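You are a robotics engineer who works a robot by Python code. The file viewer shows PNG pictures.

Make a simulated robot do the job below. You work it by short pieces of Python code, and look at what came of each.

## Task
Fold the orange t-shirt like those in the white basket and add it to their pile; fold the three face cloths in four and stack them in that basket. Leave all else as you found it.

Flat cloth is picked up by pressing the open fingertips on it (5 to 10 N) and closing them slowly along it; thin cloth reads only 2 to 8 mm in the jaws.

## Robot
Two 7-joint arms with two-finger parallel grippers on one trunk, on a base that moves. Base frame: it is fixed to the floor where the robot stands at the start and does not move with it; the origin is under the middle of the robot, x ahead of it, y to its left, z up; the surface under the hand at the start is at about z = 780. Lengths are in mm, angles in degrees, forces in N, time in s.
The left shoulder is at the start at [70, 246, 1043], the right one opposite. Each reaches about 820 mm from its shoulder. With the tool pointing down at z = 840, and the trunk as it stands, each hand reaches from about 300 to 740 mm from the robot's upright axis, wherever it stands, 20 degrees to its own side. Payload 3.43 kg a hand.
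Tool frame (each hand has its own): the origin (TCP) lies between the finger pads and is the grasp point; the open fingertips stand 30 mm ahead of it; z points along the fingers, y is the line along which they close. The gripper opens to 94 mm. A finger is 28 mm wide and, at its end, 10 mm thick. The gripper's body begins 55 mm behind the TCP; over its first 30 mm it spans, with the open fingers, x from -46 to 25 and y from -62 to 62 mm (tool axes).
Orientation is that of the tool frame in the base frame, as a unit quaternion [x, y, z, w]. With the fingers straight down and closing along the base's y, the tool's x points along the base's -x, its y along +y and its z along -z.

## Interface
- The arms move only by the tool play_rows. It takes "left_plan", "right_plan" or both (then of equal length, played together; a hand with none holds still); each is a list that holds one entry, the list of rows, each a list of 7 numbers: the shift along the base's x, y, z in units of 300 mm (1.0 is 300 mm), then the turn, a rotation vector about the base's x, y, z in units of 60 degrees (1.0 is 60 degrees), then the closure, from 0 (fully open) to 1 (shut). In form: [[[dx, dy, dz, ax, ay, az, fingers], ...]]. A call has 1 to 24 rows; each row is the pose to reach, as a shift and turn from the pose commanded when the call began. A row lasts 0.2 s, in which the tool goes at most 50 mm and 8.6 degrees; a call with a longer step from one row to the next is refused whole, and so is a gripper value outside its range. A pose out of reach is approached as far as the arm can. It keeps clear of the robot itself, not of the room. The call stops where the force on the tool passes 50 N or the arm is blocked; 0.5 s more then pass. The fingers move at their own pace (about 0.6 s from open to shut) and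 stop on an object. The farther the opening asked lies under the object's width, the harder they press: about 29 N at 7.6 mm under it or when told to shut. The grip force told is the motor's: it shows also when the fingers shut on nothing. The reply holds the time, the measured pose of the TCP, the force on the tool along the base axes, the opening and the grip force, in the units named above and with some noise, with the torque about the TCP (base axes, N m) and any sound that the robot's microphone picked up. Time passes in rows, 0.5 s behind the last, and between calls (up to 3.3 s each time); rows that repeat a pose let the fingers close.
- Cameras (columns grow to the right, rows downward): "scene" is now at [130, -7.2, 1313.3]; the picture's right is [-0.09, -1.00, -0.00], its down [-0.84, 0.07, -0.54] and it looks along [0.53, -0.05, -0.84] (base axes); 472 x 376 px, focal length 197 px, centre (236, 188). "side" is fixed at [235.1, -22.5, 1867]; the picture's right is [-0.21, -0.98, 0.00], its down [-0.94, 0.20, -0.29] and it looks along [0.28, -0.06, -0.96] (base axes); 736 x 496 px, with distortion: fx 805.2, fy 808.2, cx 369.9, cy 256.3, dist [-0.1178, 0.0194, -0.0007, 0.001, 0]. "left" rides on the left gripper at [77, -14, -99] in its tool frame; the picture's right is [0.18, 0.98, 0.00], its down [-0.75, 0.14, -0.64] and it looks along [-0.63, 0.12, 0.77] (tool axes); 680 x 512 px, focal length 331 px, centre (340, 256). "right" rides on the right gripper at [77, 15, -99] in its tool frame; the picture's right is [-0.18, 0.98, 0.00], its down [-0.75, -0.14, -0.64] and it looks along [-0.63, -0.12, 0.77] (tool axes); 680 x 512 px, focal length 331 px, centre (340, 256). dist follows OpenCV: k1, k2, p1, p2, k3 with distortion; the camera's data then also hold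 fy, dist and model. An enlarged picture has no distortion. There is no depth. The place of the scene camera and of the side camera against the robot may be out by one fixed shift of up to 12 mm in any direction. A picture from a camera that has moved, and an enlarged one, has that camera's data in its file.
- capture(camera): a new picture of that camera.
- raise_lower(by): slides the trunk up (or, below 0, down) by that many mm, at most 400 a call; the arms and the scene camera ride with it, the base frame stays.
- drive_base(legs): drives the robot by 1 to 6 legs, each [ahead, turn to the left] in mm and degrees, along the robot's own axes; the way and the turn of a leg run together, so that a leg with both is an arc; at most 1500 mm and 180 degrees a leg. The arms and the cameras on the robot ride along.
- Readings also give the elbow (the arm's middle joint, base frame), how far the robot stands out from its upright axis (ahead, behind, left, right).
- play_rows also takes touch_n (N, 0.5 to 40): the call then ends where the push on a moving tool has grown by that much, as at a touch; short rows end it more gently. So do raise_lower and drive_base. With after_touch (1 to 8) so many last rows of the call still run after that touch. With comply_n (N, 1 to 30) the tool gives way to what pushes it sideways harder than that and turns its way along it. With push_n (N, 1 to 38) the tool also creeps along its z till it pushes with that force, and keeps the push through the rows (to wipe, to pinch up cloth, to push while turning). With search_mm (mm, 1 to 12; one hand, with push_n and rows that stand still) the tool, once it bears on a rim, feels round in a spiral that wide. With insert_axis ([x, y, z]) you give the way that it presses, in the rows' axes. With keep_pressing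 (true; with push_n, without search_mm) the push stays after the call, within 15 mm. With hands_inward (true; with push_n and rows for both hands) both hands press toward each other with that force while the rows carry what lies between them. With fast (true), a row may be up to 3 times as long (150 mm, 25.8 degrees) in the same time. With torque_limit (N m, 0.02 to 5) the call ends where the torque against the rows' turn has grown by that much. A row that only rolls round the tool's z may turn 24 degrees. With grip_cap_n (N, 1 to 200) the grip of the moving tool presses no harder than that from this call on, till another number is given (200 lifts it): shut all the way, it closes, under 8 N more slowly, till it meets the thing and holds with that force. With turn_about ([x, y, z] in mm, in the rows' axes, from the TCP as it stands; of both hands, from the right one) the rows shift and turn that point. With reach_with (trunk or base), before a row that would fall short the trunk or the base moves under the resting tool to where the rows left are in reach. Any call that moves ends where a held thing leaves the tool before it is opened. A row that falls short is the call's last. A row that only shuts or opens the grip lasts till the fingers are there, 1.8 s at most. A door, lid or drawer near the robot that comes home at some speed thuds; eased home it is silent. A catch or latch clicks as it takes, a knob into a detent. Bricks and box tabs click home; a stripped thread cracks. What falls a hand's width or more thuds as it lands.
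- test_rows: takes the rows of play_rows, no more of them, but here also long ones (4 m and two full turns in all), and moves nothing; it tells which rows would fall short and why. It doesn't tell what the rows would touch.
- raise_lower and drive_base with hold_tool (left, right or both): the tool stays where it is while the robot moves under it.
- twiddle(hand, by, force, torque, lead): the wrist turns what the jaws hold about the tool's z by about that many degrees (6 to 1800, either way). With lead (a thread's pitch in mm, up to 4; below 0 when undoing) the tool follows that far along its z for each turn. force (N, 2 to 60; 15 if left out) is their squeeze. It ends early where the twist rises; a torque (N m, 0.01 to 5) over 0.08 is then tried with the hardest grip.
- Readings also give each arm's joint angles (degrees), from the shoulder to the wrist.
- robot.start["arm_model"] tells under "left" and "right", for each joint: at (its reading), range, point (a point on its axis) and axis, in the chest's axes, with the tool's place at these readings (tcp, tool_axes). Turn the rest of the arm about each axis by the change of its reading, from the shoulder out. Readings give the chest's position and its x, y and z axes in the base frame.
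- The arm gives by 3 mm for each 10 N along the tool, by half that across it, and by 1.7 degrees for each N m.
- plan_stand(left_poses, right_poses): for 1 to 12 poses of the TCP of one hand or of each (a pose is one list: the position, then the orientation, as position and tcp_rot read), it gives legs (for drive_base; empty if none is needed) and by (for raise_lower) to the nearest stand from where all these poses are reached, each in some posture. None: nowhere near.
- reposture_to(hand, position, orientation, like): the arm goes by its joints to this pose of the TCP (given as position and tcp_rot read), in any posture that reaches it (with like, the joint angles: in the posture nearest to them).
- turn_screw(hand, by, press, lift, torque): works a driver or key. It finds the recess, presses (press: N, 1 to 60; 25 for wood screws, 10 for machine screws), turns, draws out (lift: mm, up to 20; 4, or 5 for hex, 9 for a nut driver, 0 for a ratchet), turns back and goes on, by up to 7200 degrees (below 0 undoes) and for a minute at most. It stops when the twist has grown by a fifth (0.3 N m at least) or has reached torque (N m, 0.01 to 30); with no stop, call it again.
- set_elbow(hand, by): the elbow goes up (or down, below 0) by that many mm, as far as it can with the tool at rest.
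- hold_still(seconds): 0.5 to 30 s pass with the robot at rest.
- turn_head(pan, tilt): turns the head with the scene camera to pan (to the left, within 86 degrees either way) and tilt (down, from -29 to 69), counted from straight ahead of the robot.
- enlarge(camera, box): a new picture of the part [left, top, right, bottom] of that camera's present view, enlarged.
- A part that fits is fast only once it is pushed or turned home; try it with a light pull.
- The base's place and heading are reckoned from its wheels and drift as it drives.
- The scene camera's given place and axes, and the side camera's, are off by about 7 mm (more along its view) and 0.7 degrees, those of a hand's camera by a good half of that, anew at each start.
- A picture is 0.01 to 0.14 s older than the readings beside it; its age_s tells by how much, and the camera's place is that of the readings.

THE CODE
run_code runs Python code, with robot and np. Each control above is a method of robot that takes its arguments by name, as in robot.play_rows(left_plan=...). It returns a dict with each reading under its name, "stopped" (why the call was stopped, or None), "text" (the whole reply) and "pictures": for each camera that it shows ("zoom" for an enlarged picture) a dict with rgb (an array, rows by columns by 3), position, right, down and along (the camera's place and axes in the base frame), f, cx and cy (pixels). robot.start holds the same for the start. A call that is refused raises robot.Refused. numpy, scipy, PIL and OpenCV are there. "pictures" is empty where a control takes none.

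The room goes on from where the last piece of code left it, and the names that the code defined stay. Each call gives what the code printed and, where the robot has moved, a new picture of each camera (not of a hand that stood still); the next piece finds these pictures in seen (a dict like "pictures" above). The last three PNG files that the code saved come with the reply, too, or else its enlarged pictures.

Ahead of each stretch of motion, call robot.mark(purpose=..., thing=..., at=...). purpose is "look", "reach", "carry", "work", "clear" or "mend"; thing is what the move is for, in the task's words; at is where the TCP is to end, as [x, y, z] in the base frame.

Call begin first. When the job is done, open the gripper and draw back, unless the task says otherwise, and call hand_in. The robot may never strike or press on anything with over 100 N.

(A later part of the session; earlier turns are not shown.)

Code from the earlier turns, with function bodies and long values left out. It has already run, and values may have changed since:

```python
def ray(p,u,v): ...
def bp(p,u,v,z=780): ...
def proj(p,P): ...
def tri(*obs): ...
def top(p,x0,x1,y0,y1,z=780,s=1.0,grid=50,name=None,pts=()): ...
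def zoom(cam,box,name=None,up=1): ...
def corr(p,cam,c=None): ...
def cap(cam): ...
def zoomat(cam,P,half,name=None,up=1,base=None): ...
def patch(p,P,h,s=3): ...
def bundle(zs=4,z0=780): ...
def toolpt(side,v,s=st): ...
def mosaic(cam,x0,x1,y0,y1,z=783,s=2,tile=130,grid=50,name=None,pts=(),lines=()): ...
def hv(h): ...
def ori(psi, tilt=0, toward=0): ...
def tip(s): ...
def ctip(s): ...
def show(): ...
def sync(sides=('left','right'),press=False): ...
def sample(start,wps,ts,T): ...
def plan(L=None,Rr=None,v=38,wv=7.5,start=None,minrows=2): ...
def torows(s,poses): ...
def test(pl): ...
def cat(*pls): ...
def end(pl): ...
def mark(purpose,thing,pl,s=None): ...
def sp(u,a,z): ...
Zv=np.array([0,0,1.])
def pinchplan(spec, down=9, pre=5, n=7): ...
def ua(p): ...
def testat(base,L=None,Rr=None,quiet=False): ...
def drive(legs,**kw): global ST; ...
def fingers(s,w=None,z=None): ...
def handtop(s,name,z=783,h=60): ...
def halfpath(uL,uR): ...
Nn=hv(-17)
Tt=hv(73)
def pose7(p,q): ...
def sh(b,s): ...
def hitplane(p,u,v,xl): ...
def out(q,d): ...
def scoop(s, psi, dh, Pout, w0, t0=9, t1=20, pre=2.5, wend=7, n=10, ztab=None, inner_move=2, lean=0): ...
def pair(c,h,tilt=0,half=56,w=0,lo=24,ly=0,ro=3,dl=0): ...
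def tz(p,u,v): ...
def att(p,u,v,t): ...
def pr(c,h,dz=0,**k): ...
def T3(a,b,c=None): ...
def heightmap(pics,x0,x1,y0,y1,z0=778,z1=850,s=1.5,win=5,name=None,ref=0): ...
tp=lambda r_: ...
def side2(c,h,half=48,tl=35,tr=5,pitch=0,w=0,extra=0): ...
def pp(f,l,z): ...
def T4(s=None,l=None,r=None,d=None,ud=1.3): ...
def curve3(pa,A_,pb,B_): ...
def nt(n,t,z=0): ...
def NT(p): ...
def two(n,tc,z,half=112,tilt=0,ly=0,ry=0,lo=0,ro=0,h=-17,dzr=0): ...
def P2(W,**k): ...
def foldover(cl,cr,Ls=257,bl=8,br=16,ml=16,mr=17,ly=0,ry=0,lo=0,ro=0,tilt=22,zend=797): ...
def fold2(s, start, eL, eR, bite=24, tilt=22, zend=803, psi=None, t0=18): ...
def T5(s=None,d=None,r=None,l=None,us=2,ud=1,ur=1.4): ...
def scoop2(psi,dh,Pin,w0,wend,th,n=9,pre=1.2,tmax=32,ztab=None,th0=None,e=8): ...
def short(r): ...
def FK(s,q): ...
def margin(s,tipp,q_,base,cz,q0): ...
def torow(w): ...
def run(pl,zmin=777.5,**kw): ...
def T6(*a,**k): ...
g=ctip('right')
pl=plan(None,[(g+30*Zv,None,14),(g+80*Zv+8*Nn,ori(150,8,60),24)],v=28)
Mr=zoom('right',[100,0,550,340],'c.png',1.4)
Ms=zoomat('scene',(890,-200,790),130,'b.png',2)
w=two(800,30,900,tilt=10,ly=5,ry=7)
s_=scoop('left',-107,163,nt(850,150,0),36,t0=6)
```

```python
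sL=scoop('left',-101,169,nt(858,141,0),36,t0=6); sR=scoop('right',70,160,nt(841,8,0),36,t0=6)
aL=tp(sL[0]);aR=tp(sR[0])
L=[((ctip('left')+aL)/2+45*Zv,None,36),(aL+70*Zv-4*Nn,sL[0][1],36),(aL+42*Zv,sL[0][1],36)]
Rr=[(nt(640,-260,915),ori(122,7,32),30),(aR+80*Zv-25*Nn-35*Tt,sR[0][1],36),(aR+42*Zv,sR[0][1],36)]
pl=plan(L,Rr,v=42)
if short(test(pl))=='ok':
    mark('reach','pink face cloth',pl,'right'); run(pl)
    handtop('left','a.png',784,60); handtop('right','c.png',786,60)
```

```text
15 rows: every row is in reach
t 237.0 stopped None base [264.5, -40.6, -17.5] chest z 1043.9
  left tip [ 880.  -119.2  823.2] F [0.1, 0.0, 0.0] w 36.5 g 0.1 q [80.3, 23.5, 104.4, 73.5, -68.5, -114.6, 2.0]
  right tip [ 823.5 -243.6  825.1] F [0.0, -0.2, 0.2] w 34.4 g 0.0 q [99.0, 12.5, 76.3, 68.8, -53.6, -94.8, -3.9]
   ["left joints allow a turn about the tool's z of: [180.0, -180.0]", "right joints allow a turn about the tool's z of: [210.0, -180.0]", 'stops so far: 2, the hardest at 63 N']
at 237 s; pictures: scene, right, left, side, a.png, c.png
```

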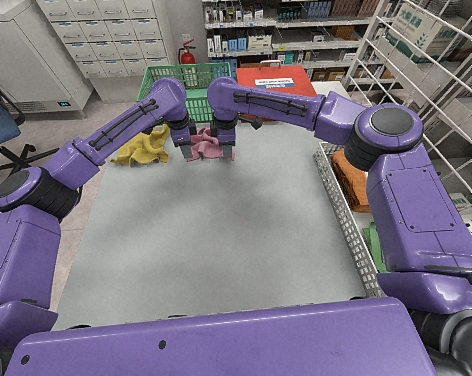

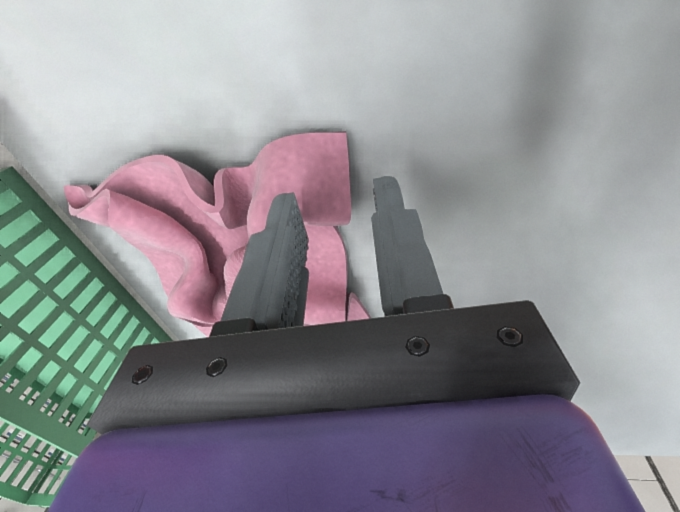

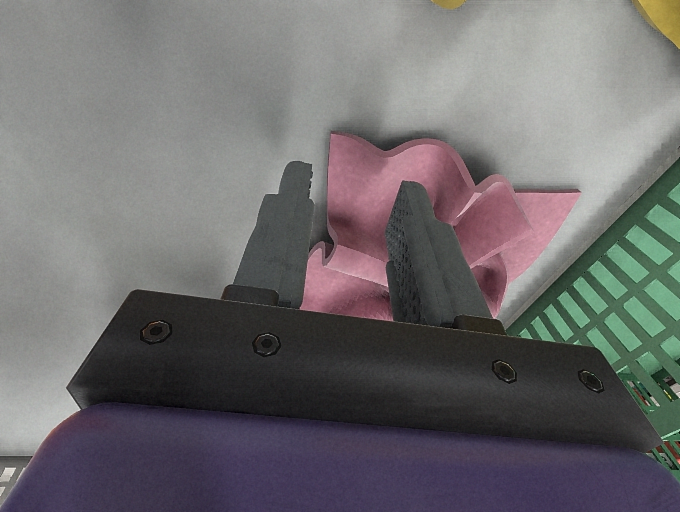

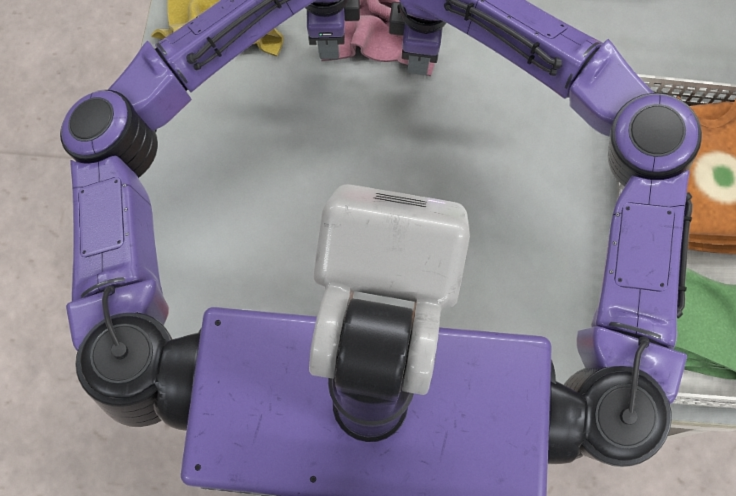

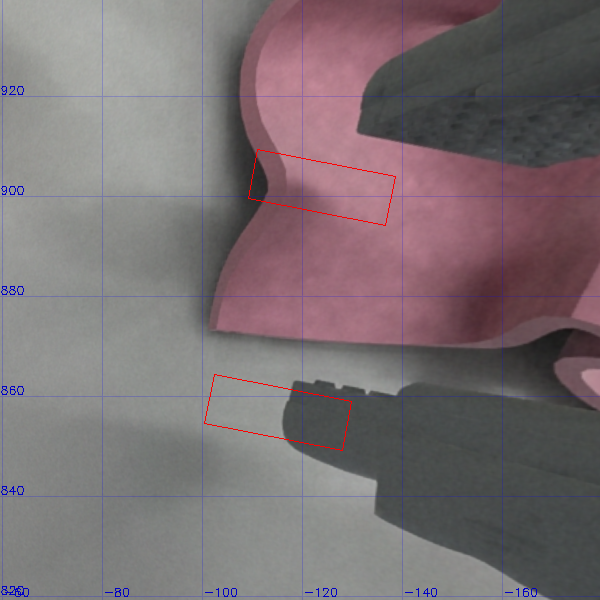

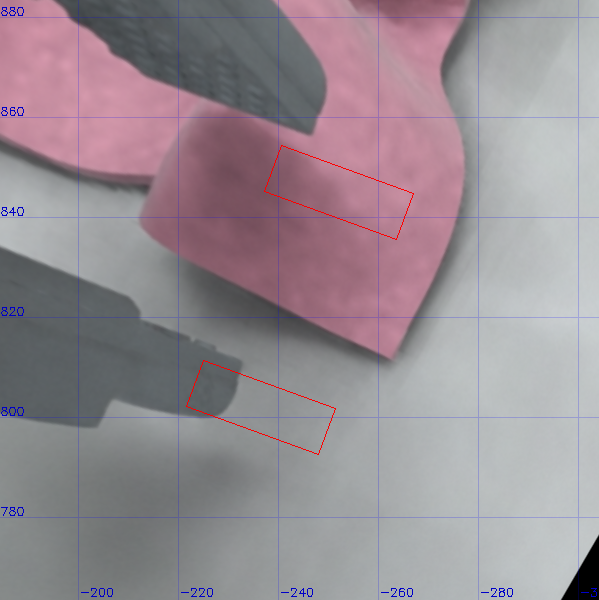

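```python
sL=scoop('left',-96,174,nt(862,137,0),36,t0=6,pre=2.0); sR=scoop('right',68,158,nt(845.5,5,0),36,t0=6,pre=3.2)
aL=tp(sL[0]);aR=tp(sR[0])
pl=cat(plan([(aL+12*Zv,sL[0][1],36),(aL,sL[0][1],36)],[(aR+12*Zv,sR[0][1],36),(aR,sR[0][1],36)],v=12),{'left':sL[1:]+sL[-1:],'right':sR[1:]+sR[-1:]})
print(min(tp(r_)[2] for r_ in pl['left']),min(tp(r_)[2] for r_ in pl['right']))
if short(test(pl))=='ok':
    mark('reach','pink face cloth',pl,'right'); run(pl)
    Ms=zoomat('scene',(860,-185,790),130,'b.png',2)
    zoom('left',[200,60,480,270],'a.png',1);zoom('right',[200,60,480,270],'c.png',1)
```

```text
781.9654758133252 780.7654758133251
17 rows: every row is in reach
t 240.6 stopped None base [264.5, -40.6, -17.5] chest z 1043.4
  left tip [ 894.6 -124.4  786.5] F [3.1, 0.2, 4.7] w 5.1 g 28.8 q [75.2, 26.4, 102.0, 82.5, -90.4, -102.1, 7.9]
  right tip [ 837.4 -253.9  787.8] F [-1.6, -0.2, 6.3] w 3.4 g 28.7 q [98.4, 15.6, 70.6, 79.6, -75.8, -79.6, 4.5]
   ["left joints allow a turn about the tool's z of: [180.0, -160.0]", "right joints allow a turn about the tool's z of: [200.0, -170.0]", 'stops so far: 2, the hardest at 63 N']
at 241 s; pictures: scene, right, left, side, b.png, a.png, c.png
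```

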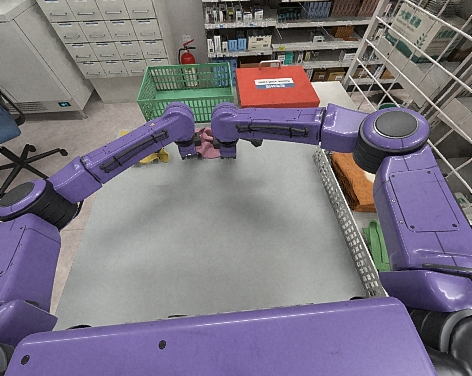

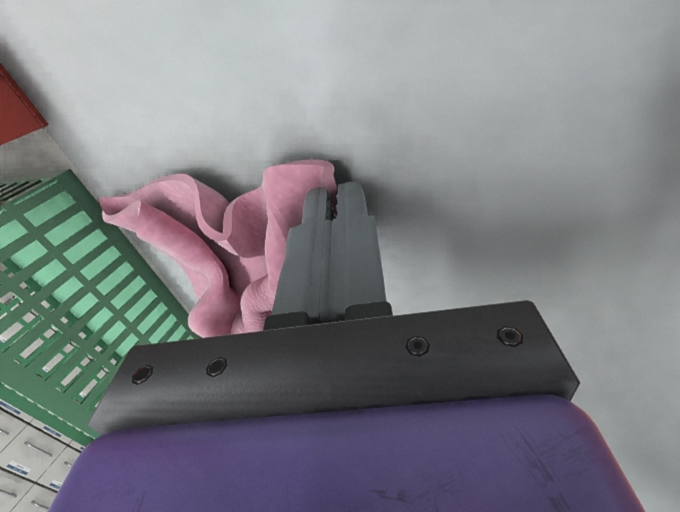

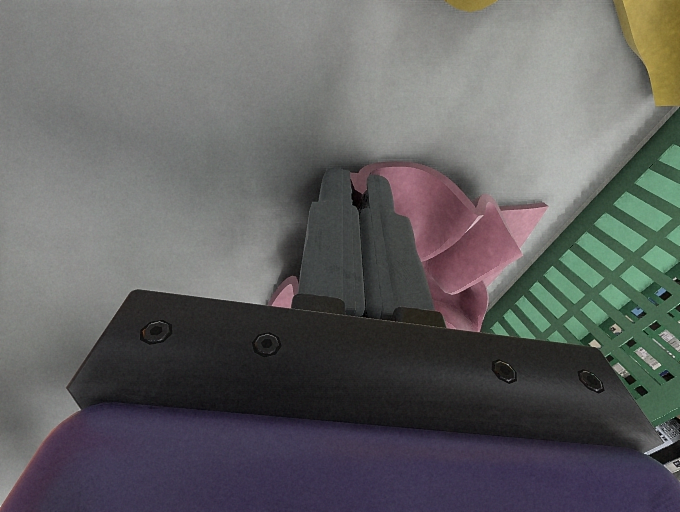

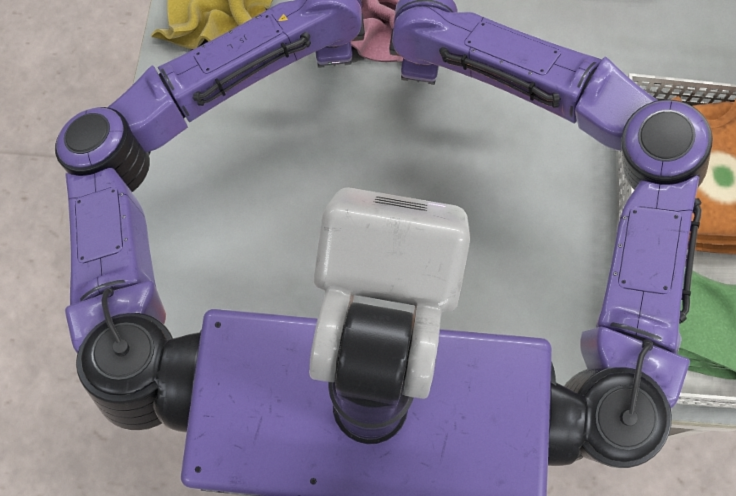

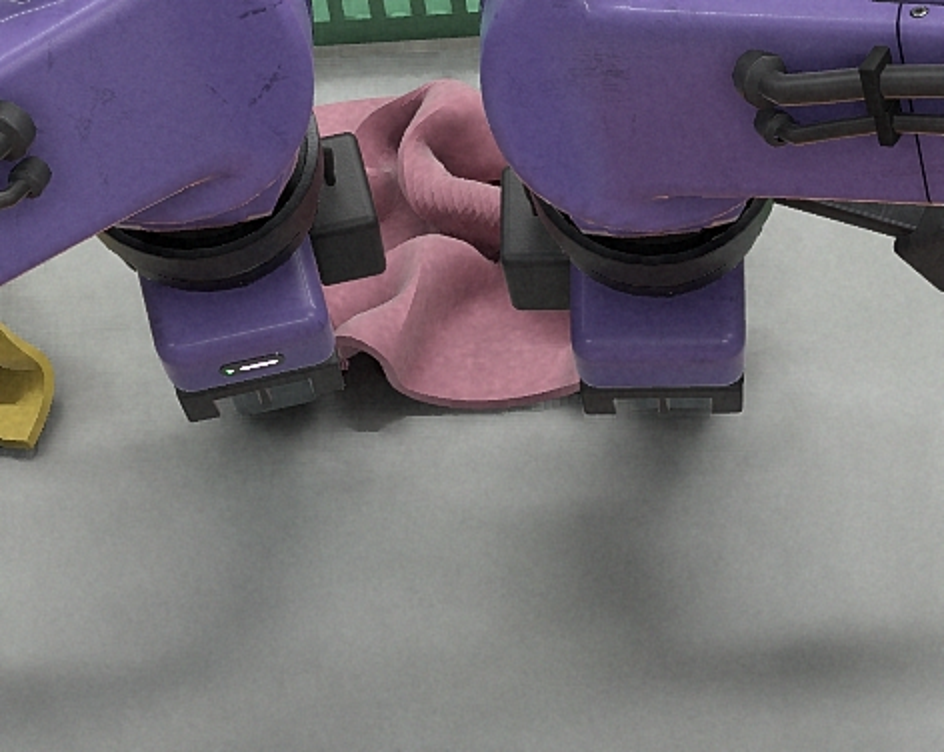

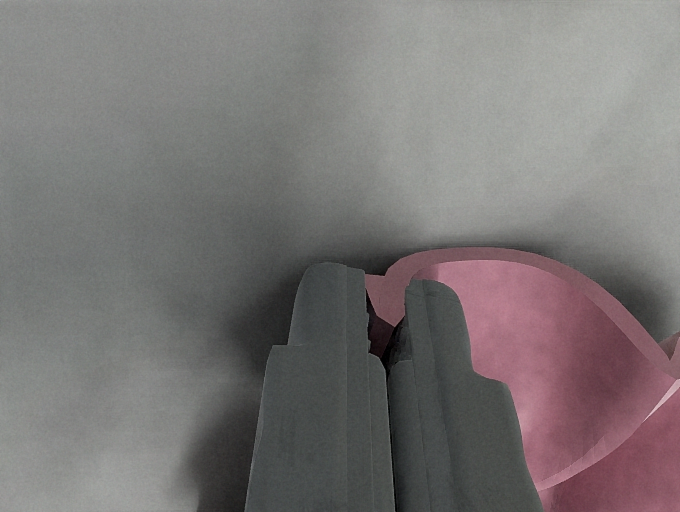

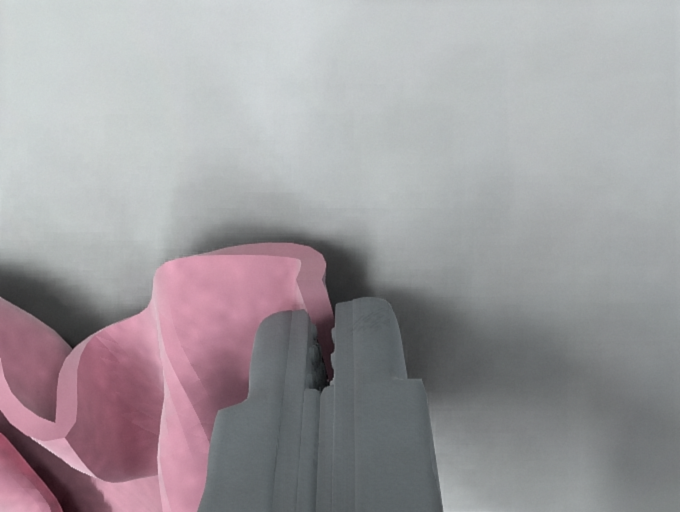

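```python
pl=P2([two(878,70,830,half=72,tilt=18,ly=8,ry=-4),two(850,60,920,half=98,tilt=16,ly=2,ry=0)],v=26)
if short(test(pl))=='ok':
    mark('work','pink face cloth',pl,'right'); run(pl)
    Ms=zoomat('scene',nt(860,60,870),160,'b.png',2)
    Ml=zoom('left',[200,60,480,270],'a.png',1.4);Mr=zoom('right',[200,60,480,270],'c.png',1.4)
```

```text
8 rows: every row is in reach
t 242.7 stopped None base [264.5, -40.6, -17.5] chest z 1042.5
  left tip [859.1 -97.7 919.9] F [0.6, -1.0, -1.2] w 5.0 g 28.9 q [88.6, 33.0, 105.9, 91.4, -64.2, -119.4, 8.3]
  right tip [ 801.7 -284.7  921.8] F [1.2, 1.1, 0.1] w 2.7 g 29.5 q [111.2, 25.6, 77.1, 86.5, -55.5, -95.0, -2.2]
   ["left joints allow a turn about the tool's z of: [200.0, -230.0]", "right joints allow a turn about the tool's z of: [230.0, -180.0]", 'stops so far: 2, the hardest at 63 N']
at 243 s; pictures: scene, right, left, side, b.png, a.png, c.png
```

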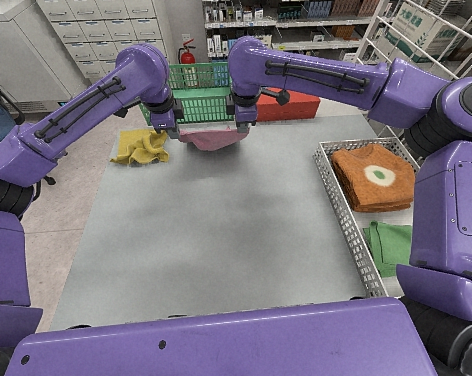

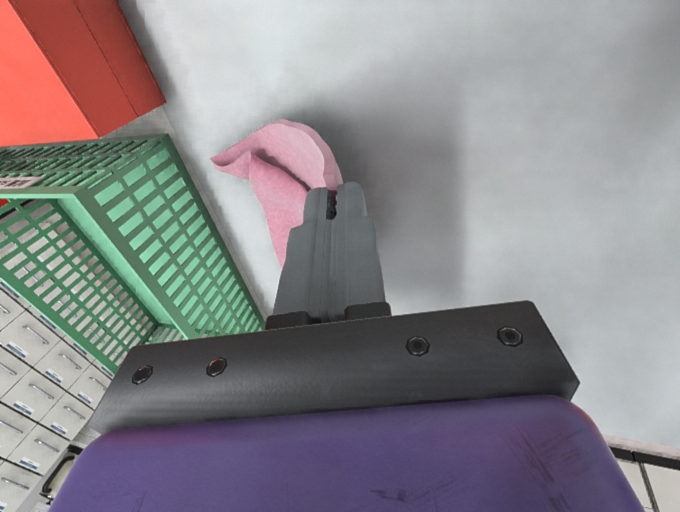

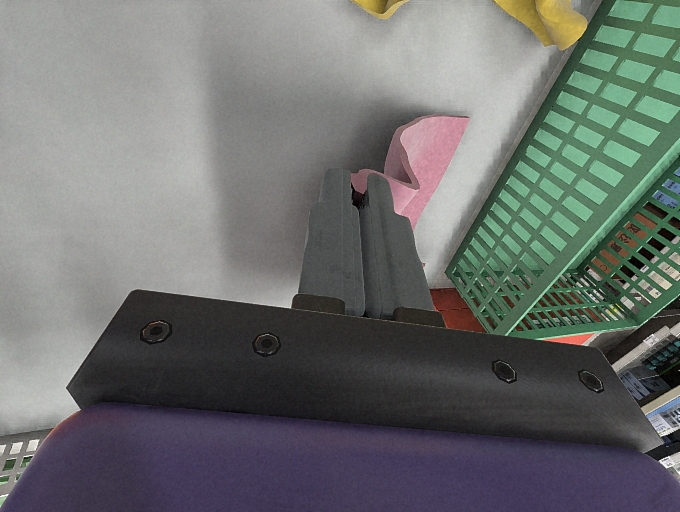

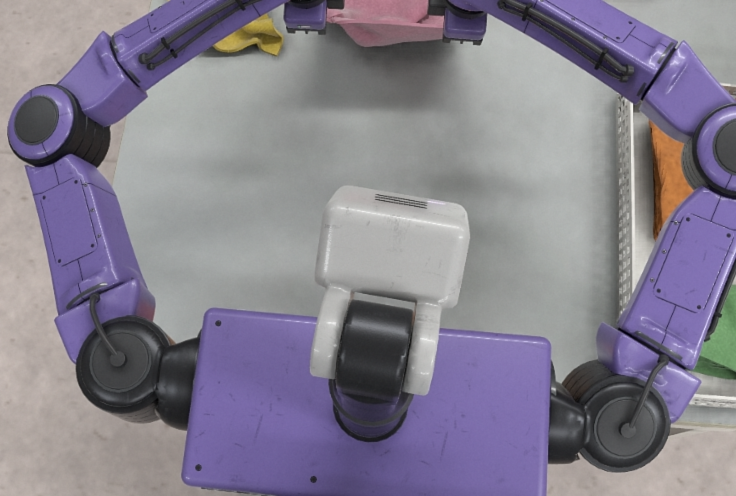

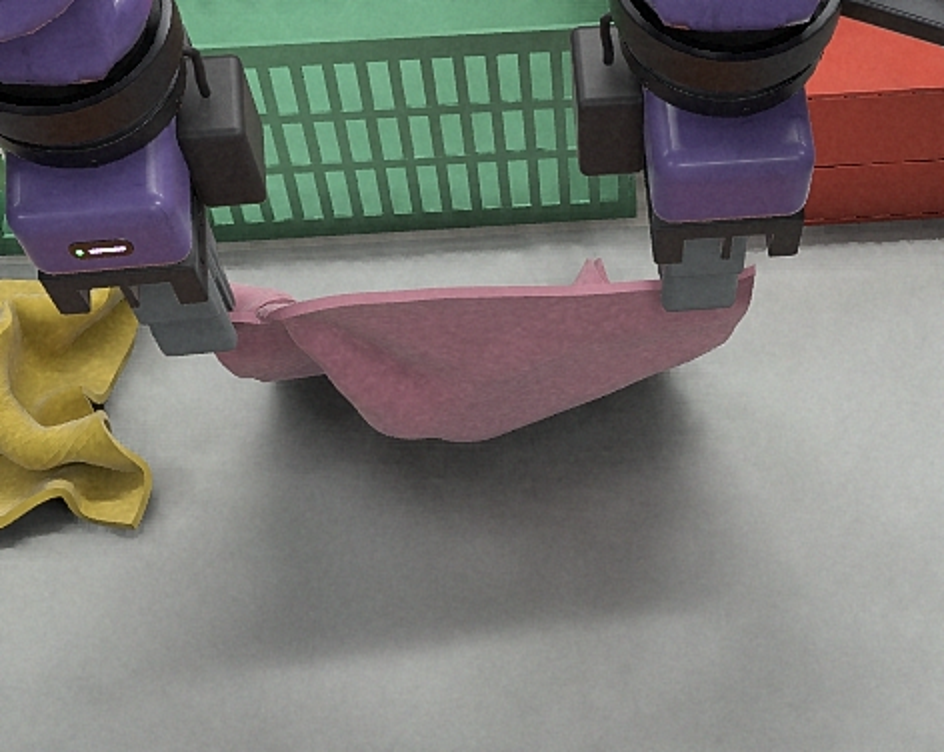

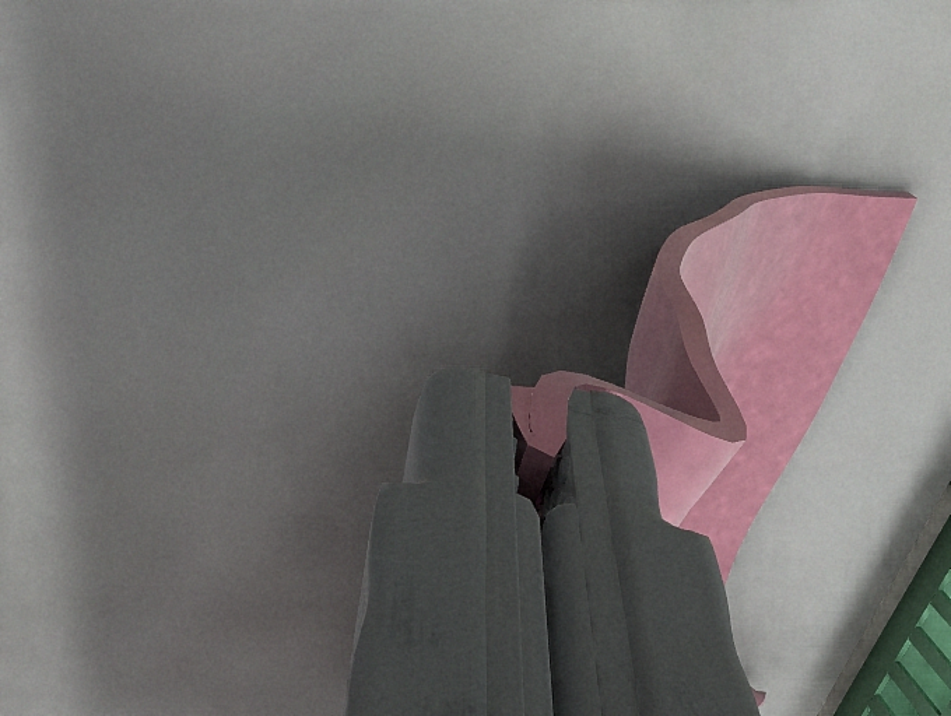

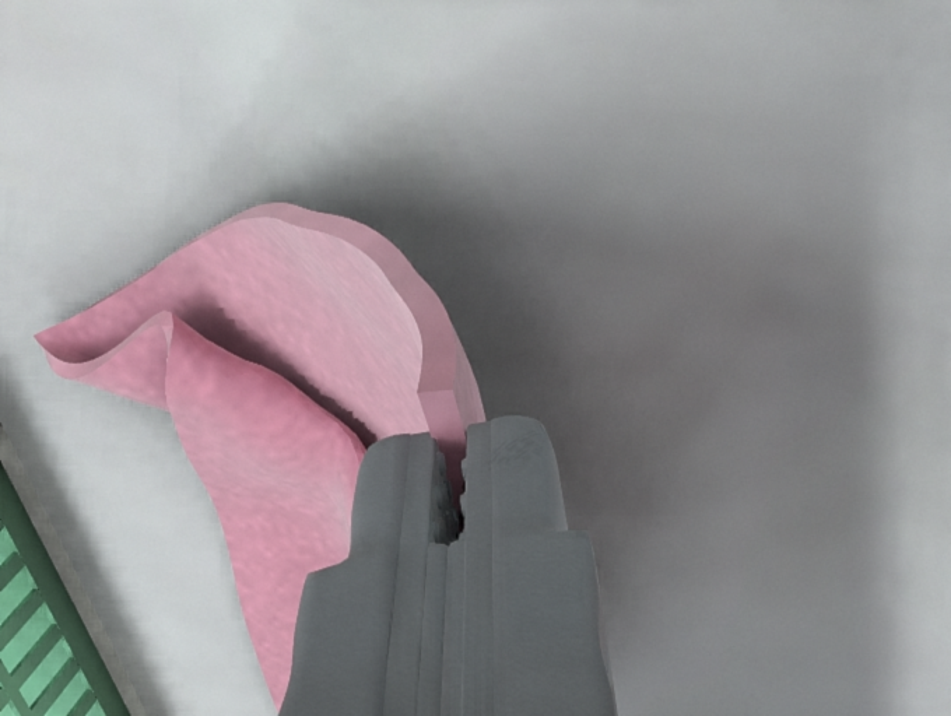

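```python
pl=P2([two(822,46,1000,half=106,tilt=15,dzr=4),two(795,35,1044,half=109,tilt=15,dzr=6)],v=26)
if short(test(pl))=='ok':
    mark('work','pink face cloth',pl,'right'); run(pl)
    Ms=zoomat('scene',nt(800,35,930),170,'b.png',2)
    Ml=zoom('left',[200,60,480,270],'a.png',1.4);Mr=zoom('right',[200,60,480,270],'c.png',1.4)
```

```text
8 rows: every row is in reach
t 245.4 stopped None base [264.5, -40.6, -17.5] chest z 1043.1
  left tip [ 801.8  -95.4 1044. ] F [-0.5, -4.4, -1.4] w 5.0 g 29.2 q [106.3, 32.1, 104.6, 92.4, -39.4, -132.7, 19.9]
  right tip [ 738.3 -301.7 1051.8] F [0.9, 4.3, -0.1] w 2.7 g 29.1 q [127.0, 32.3, 79.5, 90.8, -34.9, -110.6, 2.3]
   ["left joints allow a turn about the tool's z of: [210.0, -230.0]", "right joints allow a turn about the tool's z of: [230.0, -210.0]", 'stops so far: 2, the hardest at 63 N']
at 247 s; pictures: scene, right, left, side, b.png, a.png, c.png
```

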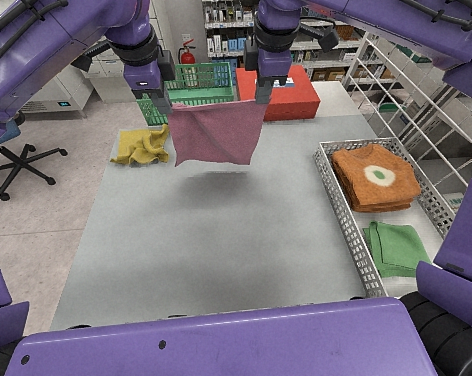

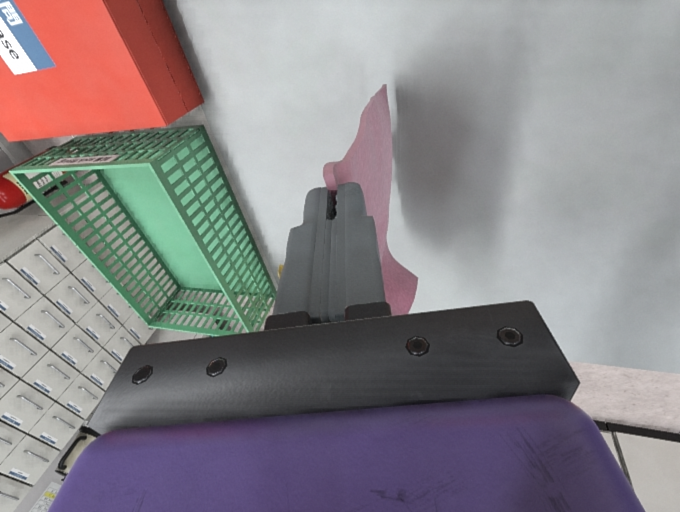

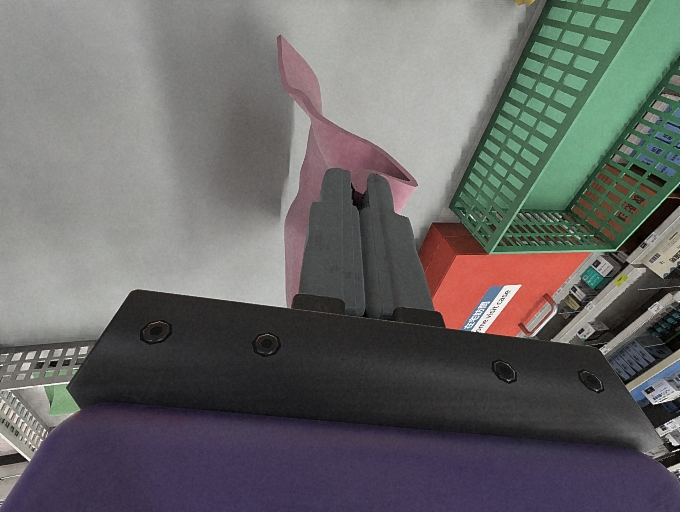

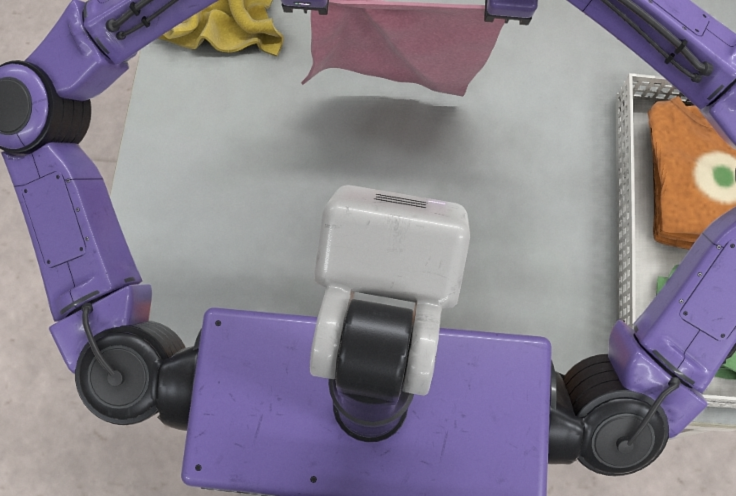

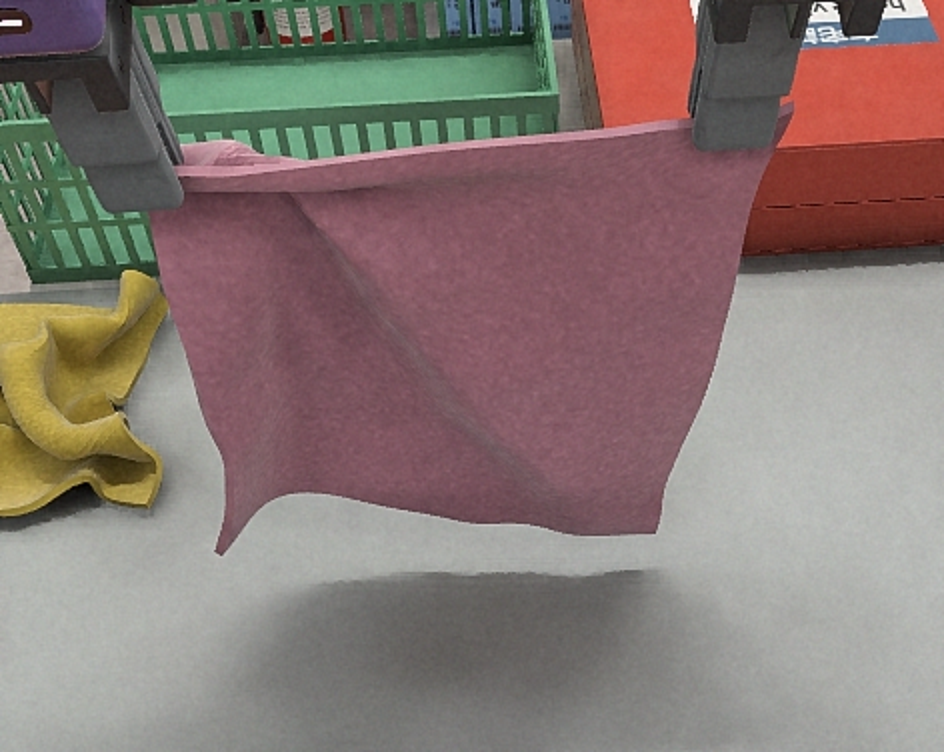

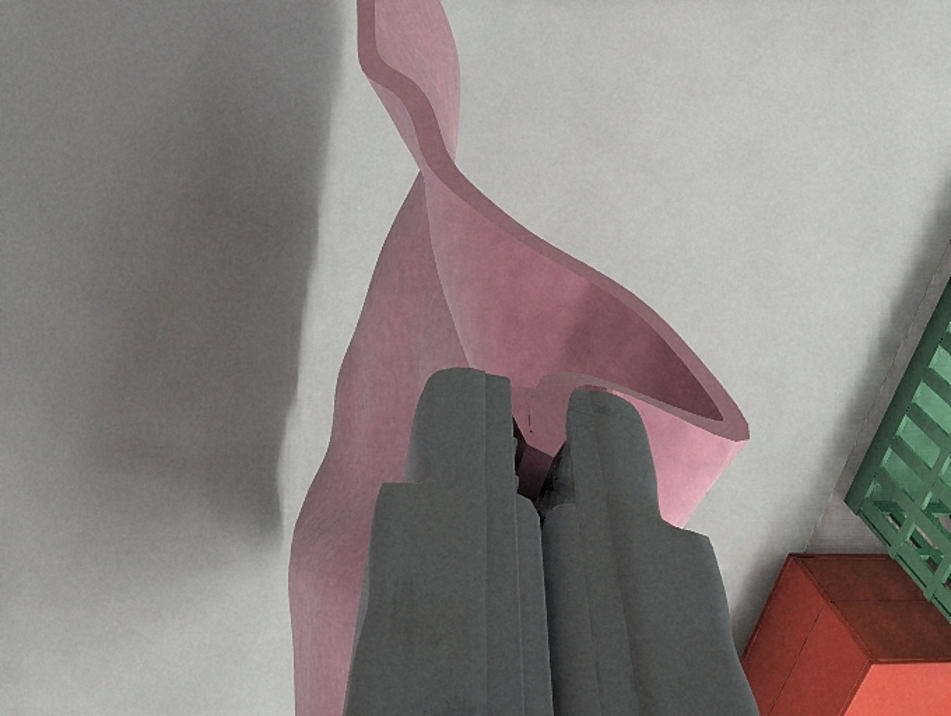

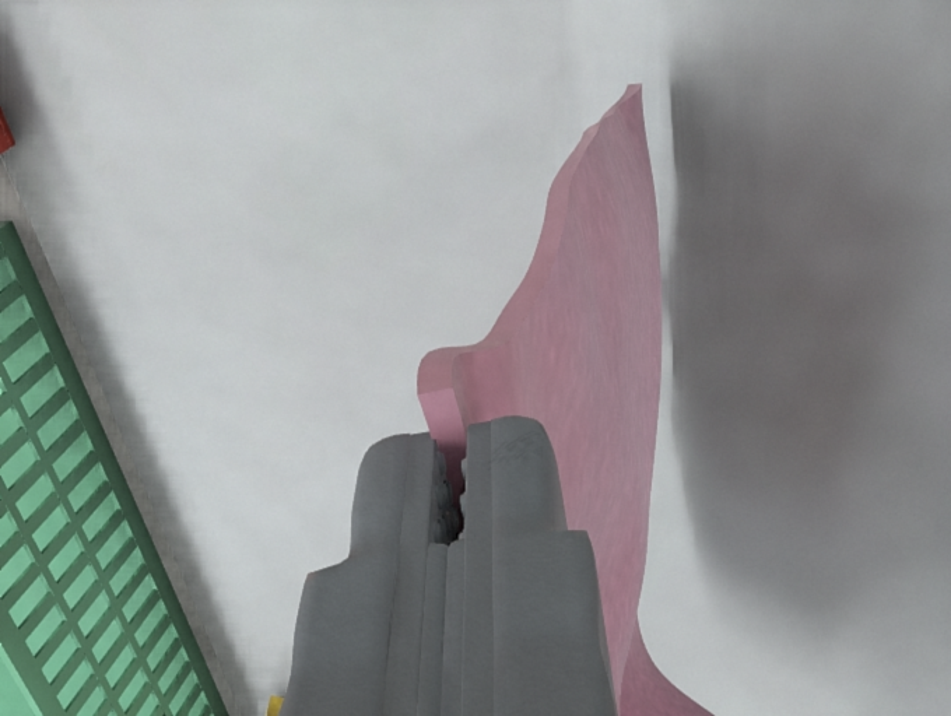

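```python
Pl=cap('left');Pr=cap('right');Pd=cap('side')
for nm,o in [('BL',((Ms,109,277),(Pl,279,36),(Pd,302,83))),('BR',((Ms,328.5,266.5),(Pr,384,84),(Pd,463,96)))]:
    p,e=tri(*o); print(nm,NT(p),e)
print(NT(tip('left')),NT(tip('right')))
p,e=tri((Ms,396,52),(Mr,435/1.4,392/1.4)); print('TR',NT(p),e)
p,e=tri((Ms,92,72),(Ml,745/1.4,438/1.4)); print('kink',NT(p),e)
W=foldover(nt(790,160,785),nt(790,-90,785),Ls=250,bl=20,br=12,ml=14,mr=20)
print(type(W))
try:
    for w in W: print([ (NT(x[0]),round(float(np.degrees(np.arcsin(x[1].as_matrix()[:,2]@Nn))))) for x in w])
except Exception as e: print(e, W.keys(), len(W['left']))
```

```text
BL [785.4 173.1 841.1] [4.7, 2.2, 6.6]
BR [815.7 -58.4 788.8] [2.4, 0.9, 3.2]
[ 794.7  143.2 1044. ] [ 794.3  -72.6 1051.8]
TR [ 794.2  -92.6 1058. ] [0.5, 0.5]
kink [ 847.2  141.1 1022. ] [0.6, 0.6]
<class 'dict'>
ufunc 'matmul' did not contain a loop with signature matching types (dtype('<U1'), dtype('float64')) -> None dict_keys(['left', 'right']) 21
at 250 s; pictures: none, as the robot has not moved
```

```python
pl=P2([two(812,35,1026,half=107,tilt=15,dzr=14),two(785,35,993,half=106.5,tilt=13,dzr=16),two(690,35,958,half=107,tilt=8,dzr=10),two(600,35,895,half=107,dzr=6)],v=24)
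if short(test(pl))=='ok':
    mark('work','pink face cloth',pl,'right'); run(pl)
    Ms=zoomat('scene',nt(700,35,800),190,'b.png',2)
    Ml=zoom('left',[0,0,680,512],'a.png',1.4);Mr=zoom('right',[0,0,680,512],'c.png',1.4)
```

```text
14 rows: every row is in reach
t 253.4 stopped None base [264.5, -40.6, -17.5] chest z 1042.7
  left tip [615.  -39.4 894.4] F [0.1, -2.5, 0.7] w 5.0 g 29.3 q [96.7, 46.5, 97.9, 132.8, -38.4, -118.1, 37.5]
  right tip [ 552.9 -243.3  903.3] F [0.5, 2.1, 0.0] w 2.7 g 28.5 q [123.5, 45.9, 74.4, 132.0, -36.7, -97.9, 20.4]
   ["left joints allow a turn about the tool's z of: [240.0, -200.0]", "right joints allow a turn about the tool's z of: [200.0, -240.0]", 'stops so far: 2, the hardest at 63 N']
at 253 s; pictures: scene, right, left, side, b.png, a.png, c.png
```

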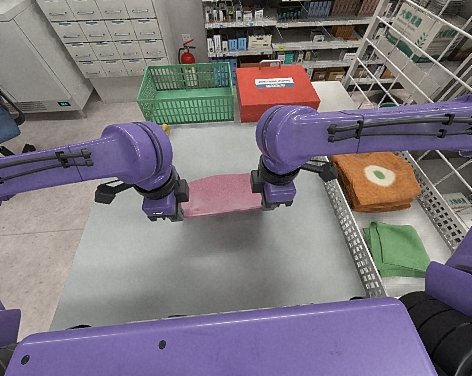

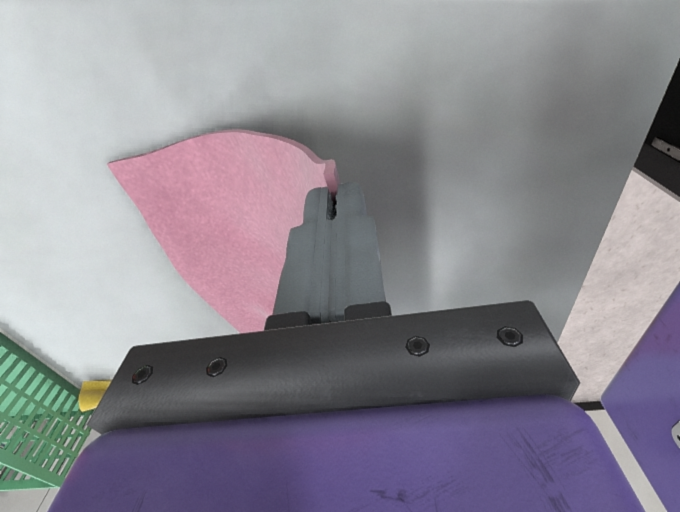

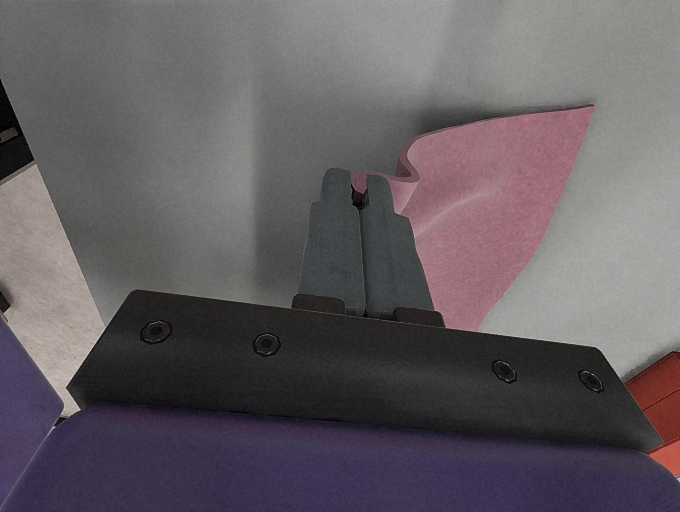

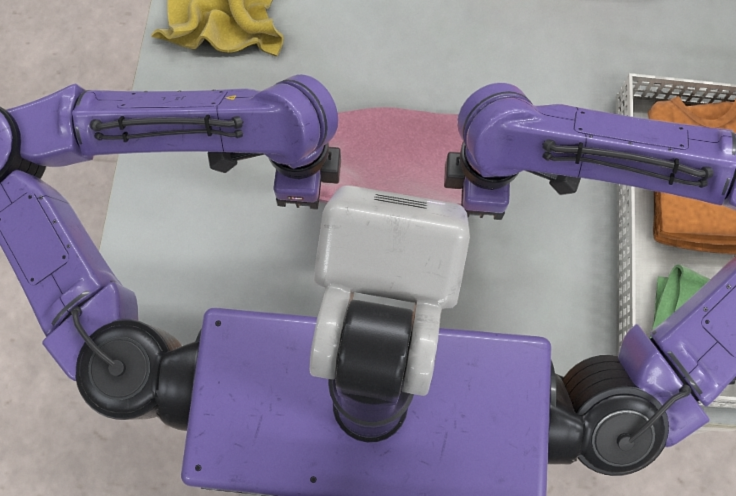

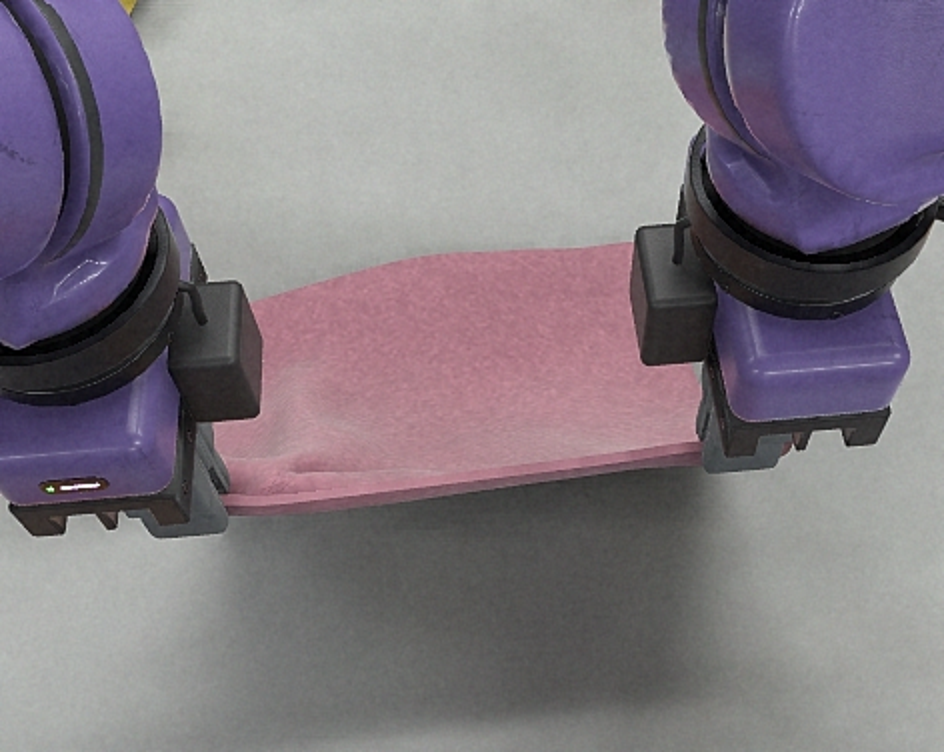

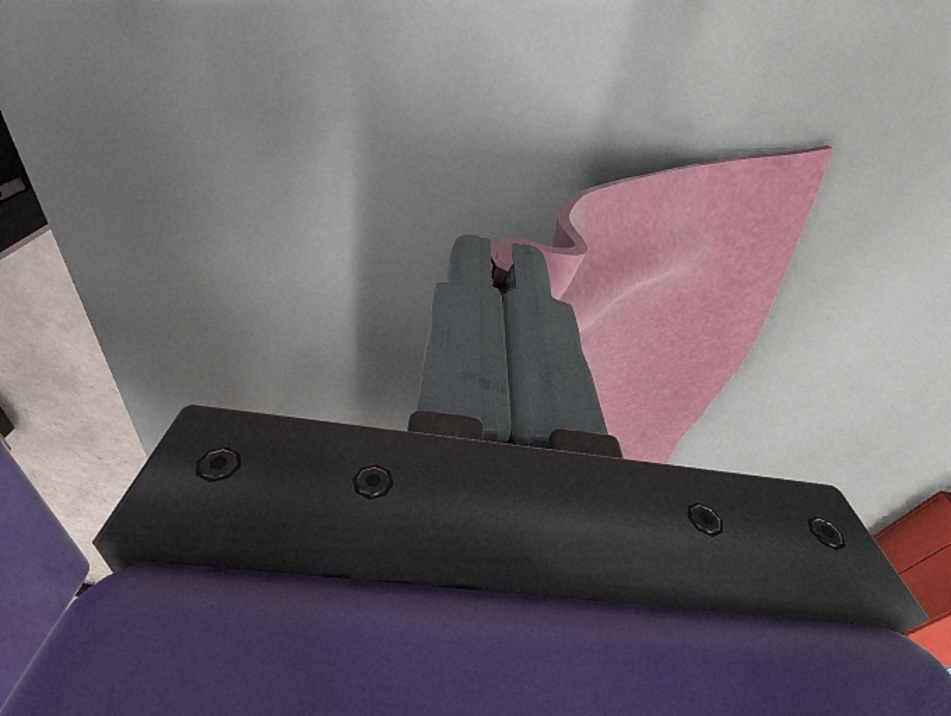

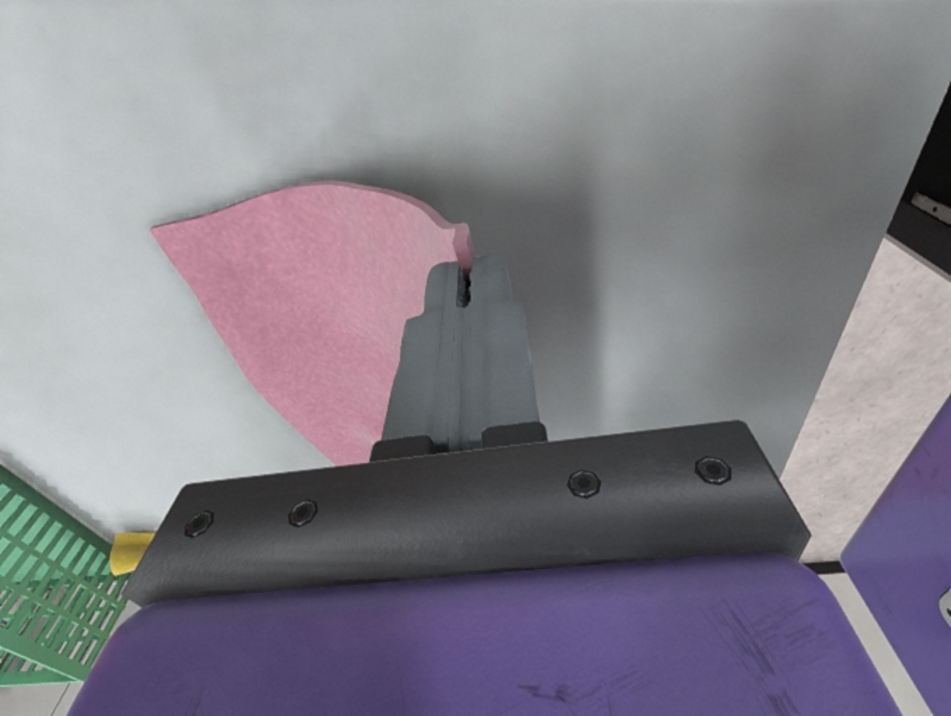

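```python
cl=bp(Ml,831/1.4,148/1.4,785); cr=bp(Mr,151/1.4,229/1.4,785)
print(NT(cl),NT(cr),np.linalg.norm(cl-cr))
print('left edge',NT(bp(Ml,690/1.4,165/1.4,785)),NT(bp(Ml,600/1.4,186/1.4,790)),'right edge',NT(bp(Mr,290/1.4,187/1.4,785)))
print('far edge',[NT(bp(Ms,u/2,v/2,785)).round(0) for u,v in [(255,299),(420,256),(630,243)]])
pf=foldover(cl,cr,Ls=255,bl=18,br=8,ml=14,mr=20)
for a_,b_ in zip(pf['left'],pf['right']):
    print(NT(tp(a_)).round(0),NT(tp(b_)).round(0),round(np.linalg.norm(tp(a_)-tp(b_))),round(float(np.degrees(np.arcsin(a_[1].as_matrix()[:,2]@Nn)))))
```

```text
[767.8 186.5 785. ] [785.7 -71.4 785. ] 258.497344144409
left edge [703.9 166.5 785. ] [661.7 150.  790. ] right edge [698.4 -79.3 785. ]
far edge [array([771., 150., 785.]), array([791.,  59., 785.]), array([788., -58., 785.])]
[604. 144. 895.] [606. -70. 901.] 215 0
[612. 148. 894.] [618. -66. 900.] 215 -1
[625. 153. 891.] [636. -61. 899.] 215 -3
[638. 158. 887.] [653. -56. 896.] 214 -4
[652. 160. 881.] [668. -53. 890.] 214 -7
[665. 160. 872.] [682. -53. 880.] 214 -9
[678. 161. 863.] [697. -52. 870.] 214 -12
[692. 162. 854.] [711. -51. 860.] 214 -14
[704. 163. 844.] [725. -50. 849.] 214 -16
[717. 164. 834.] [738. -49. 838.] 214 -18
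[728. 164. 822.] [751. -48. 825.] 214 -19
[740. 165. 810.] [764. -48. 812.] 214 -21
[748. 166. 802.] [772. -47. 802.] 214 -21
[751. 166. 797.] [776. -47. 797.] 214 -22
at 253 s; pictures: none, as the robot has not moved
```

```python
pf=foldover(cl,cr,Ls=257,bl=15,br=8,ml=14,mr=20,zend=798)
if short(test(pf))=='ok':
    mark('work','pink face cloth',pf,'right'); run(pf)
    Ms=zoomat('scene',nt(710,50,790),170,'b.png',2)
    Ml=zoom('left',[0,0,500,376],'a.png',1.4);Mr=zoom('right',[180,0,680,376],'c.png',1.4)
```

```text
14 rows: every row is in reach
t 256.7 stopped None base [264.5, -40.6, -17.5] chest z 1042.6
  left tip [769.3 -61.8 798.1] F [-0.3, -1.3, 2.0] w 5.0 g 28.5 q [82.7, 31.3, 93.8, 81.0, -33.0, -127.2, 10.6]
  right tip [ 728.6 -270.9  800. ] F [-0.7, 2.4, -1.1] w 2.7 g 29.6 q [97.7, 16.2, 70.4, 66.8, -22.8, -114.3, -10.4]
   ["left joints allow a turn about the tool's z of: [210.0, -230.0]", "right joints allow a turn about the tool's z of: [220.0, -200.0]", 'stops so far: 2, the hardest at 63 N']
at 257 s; pictures: scene, right, left, side, b.png, a.png, c.png
```

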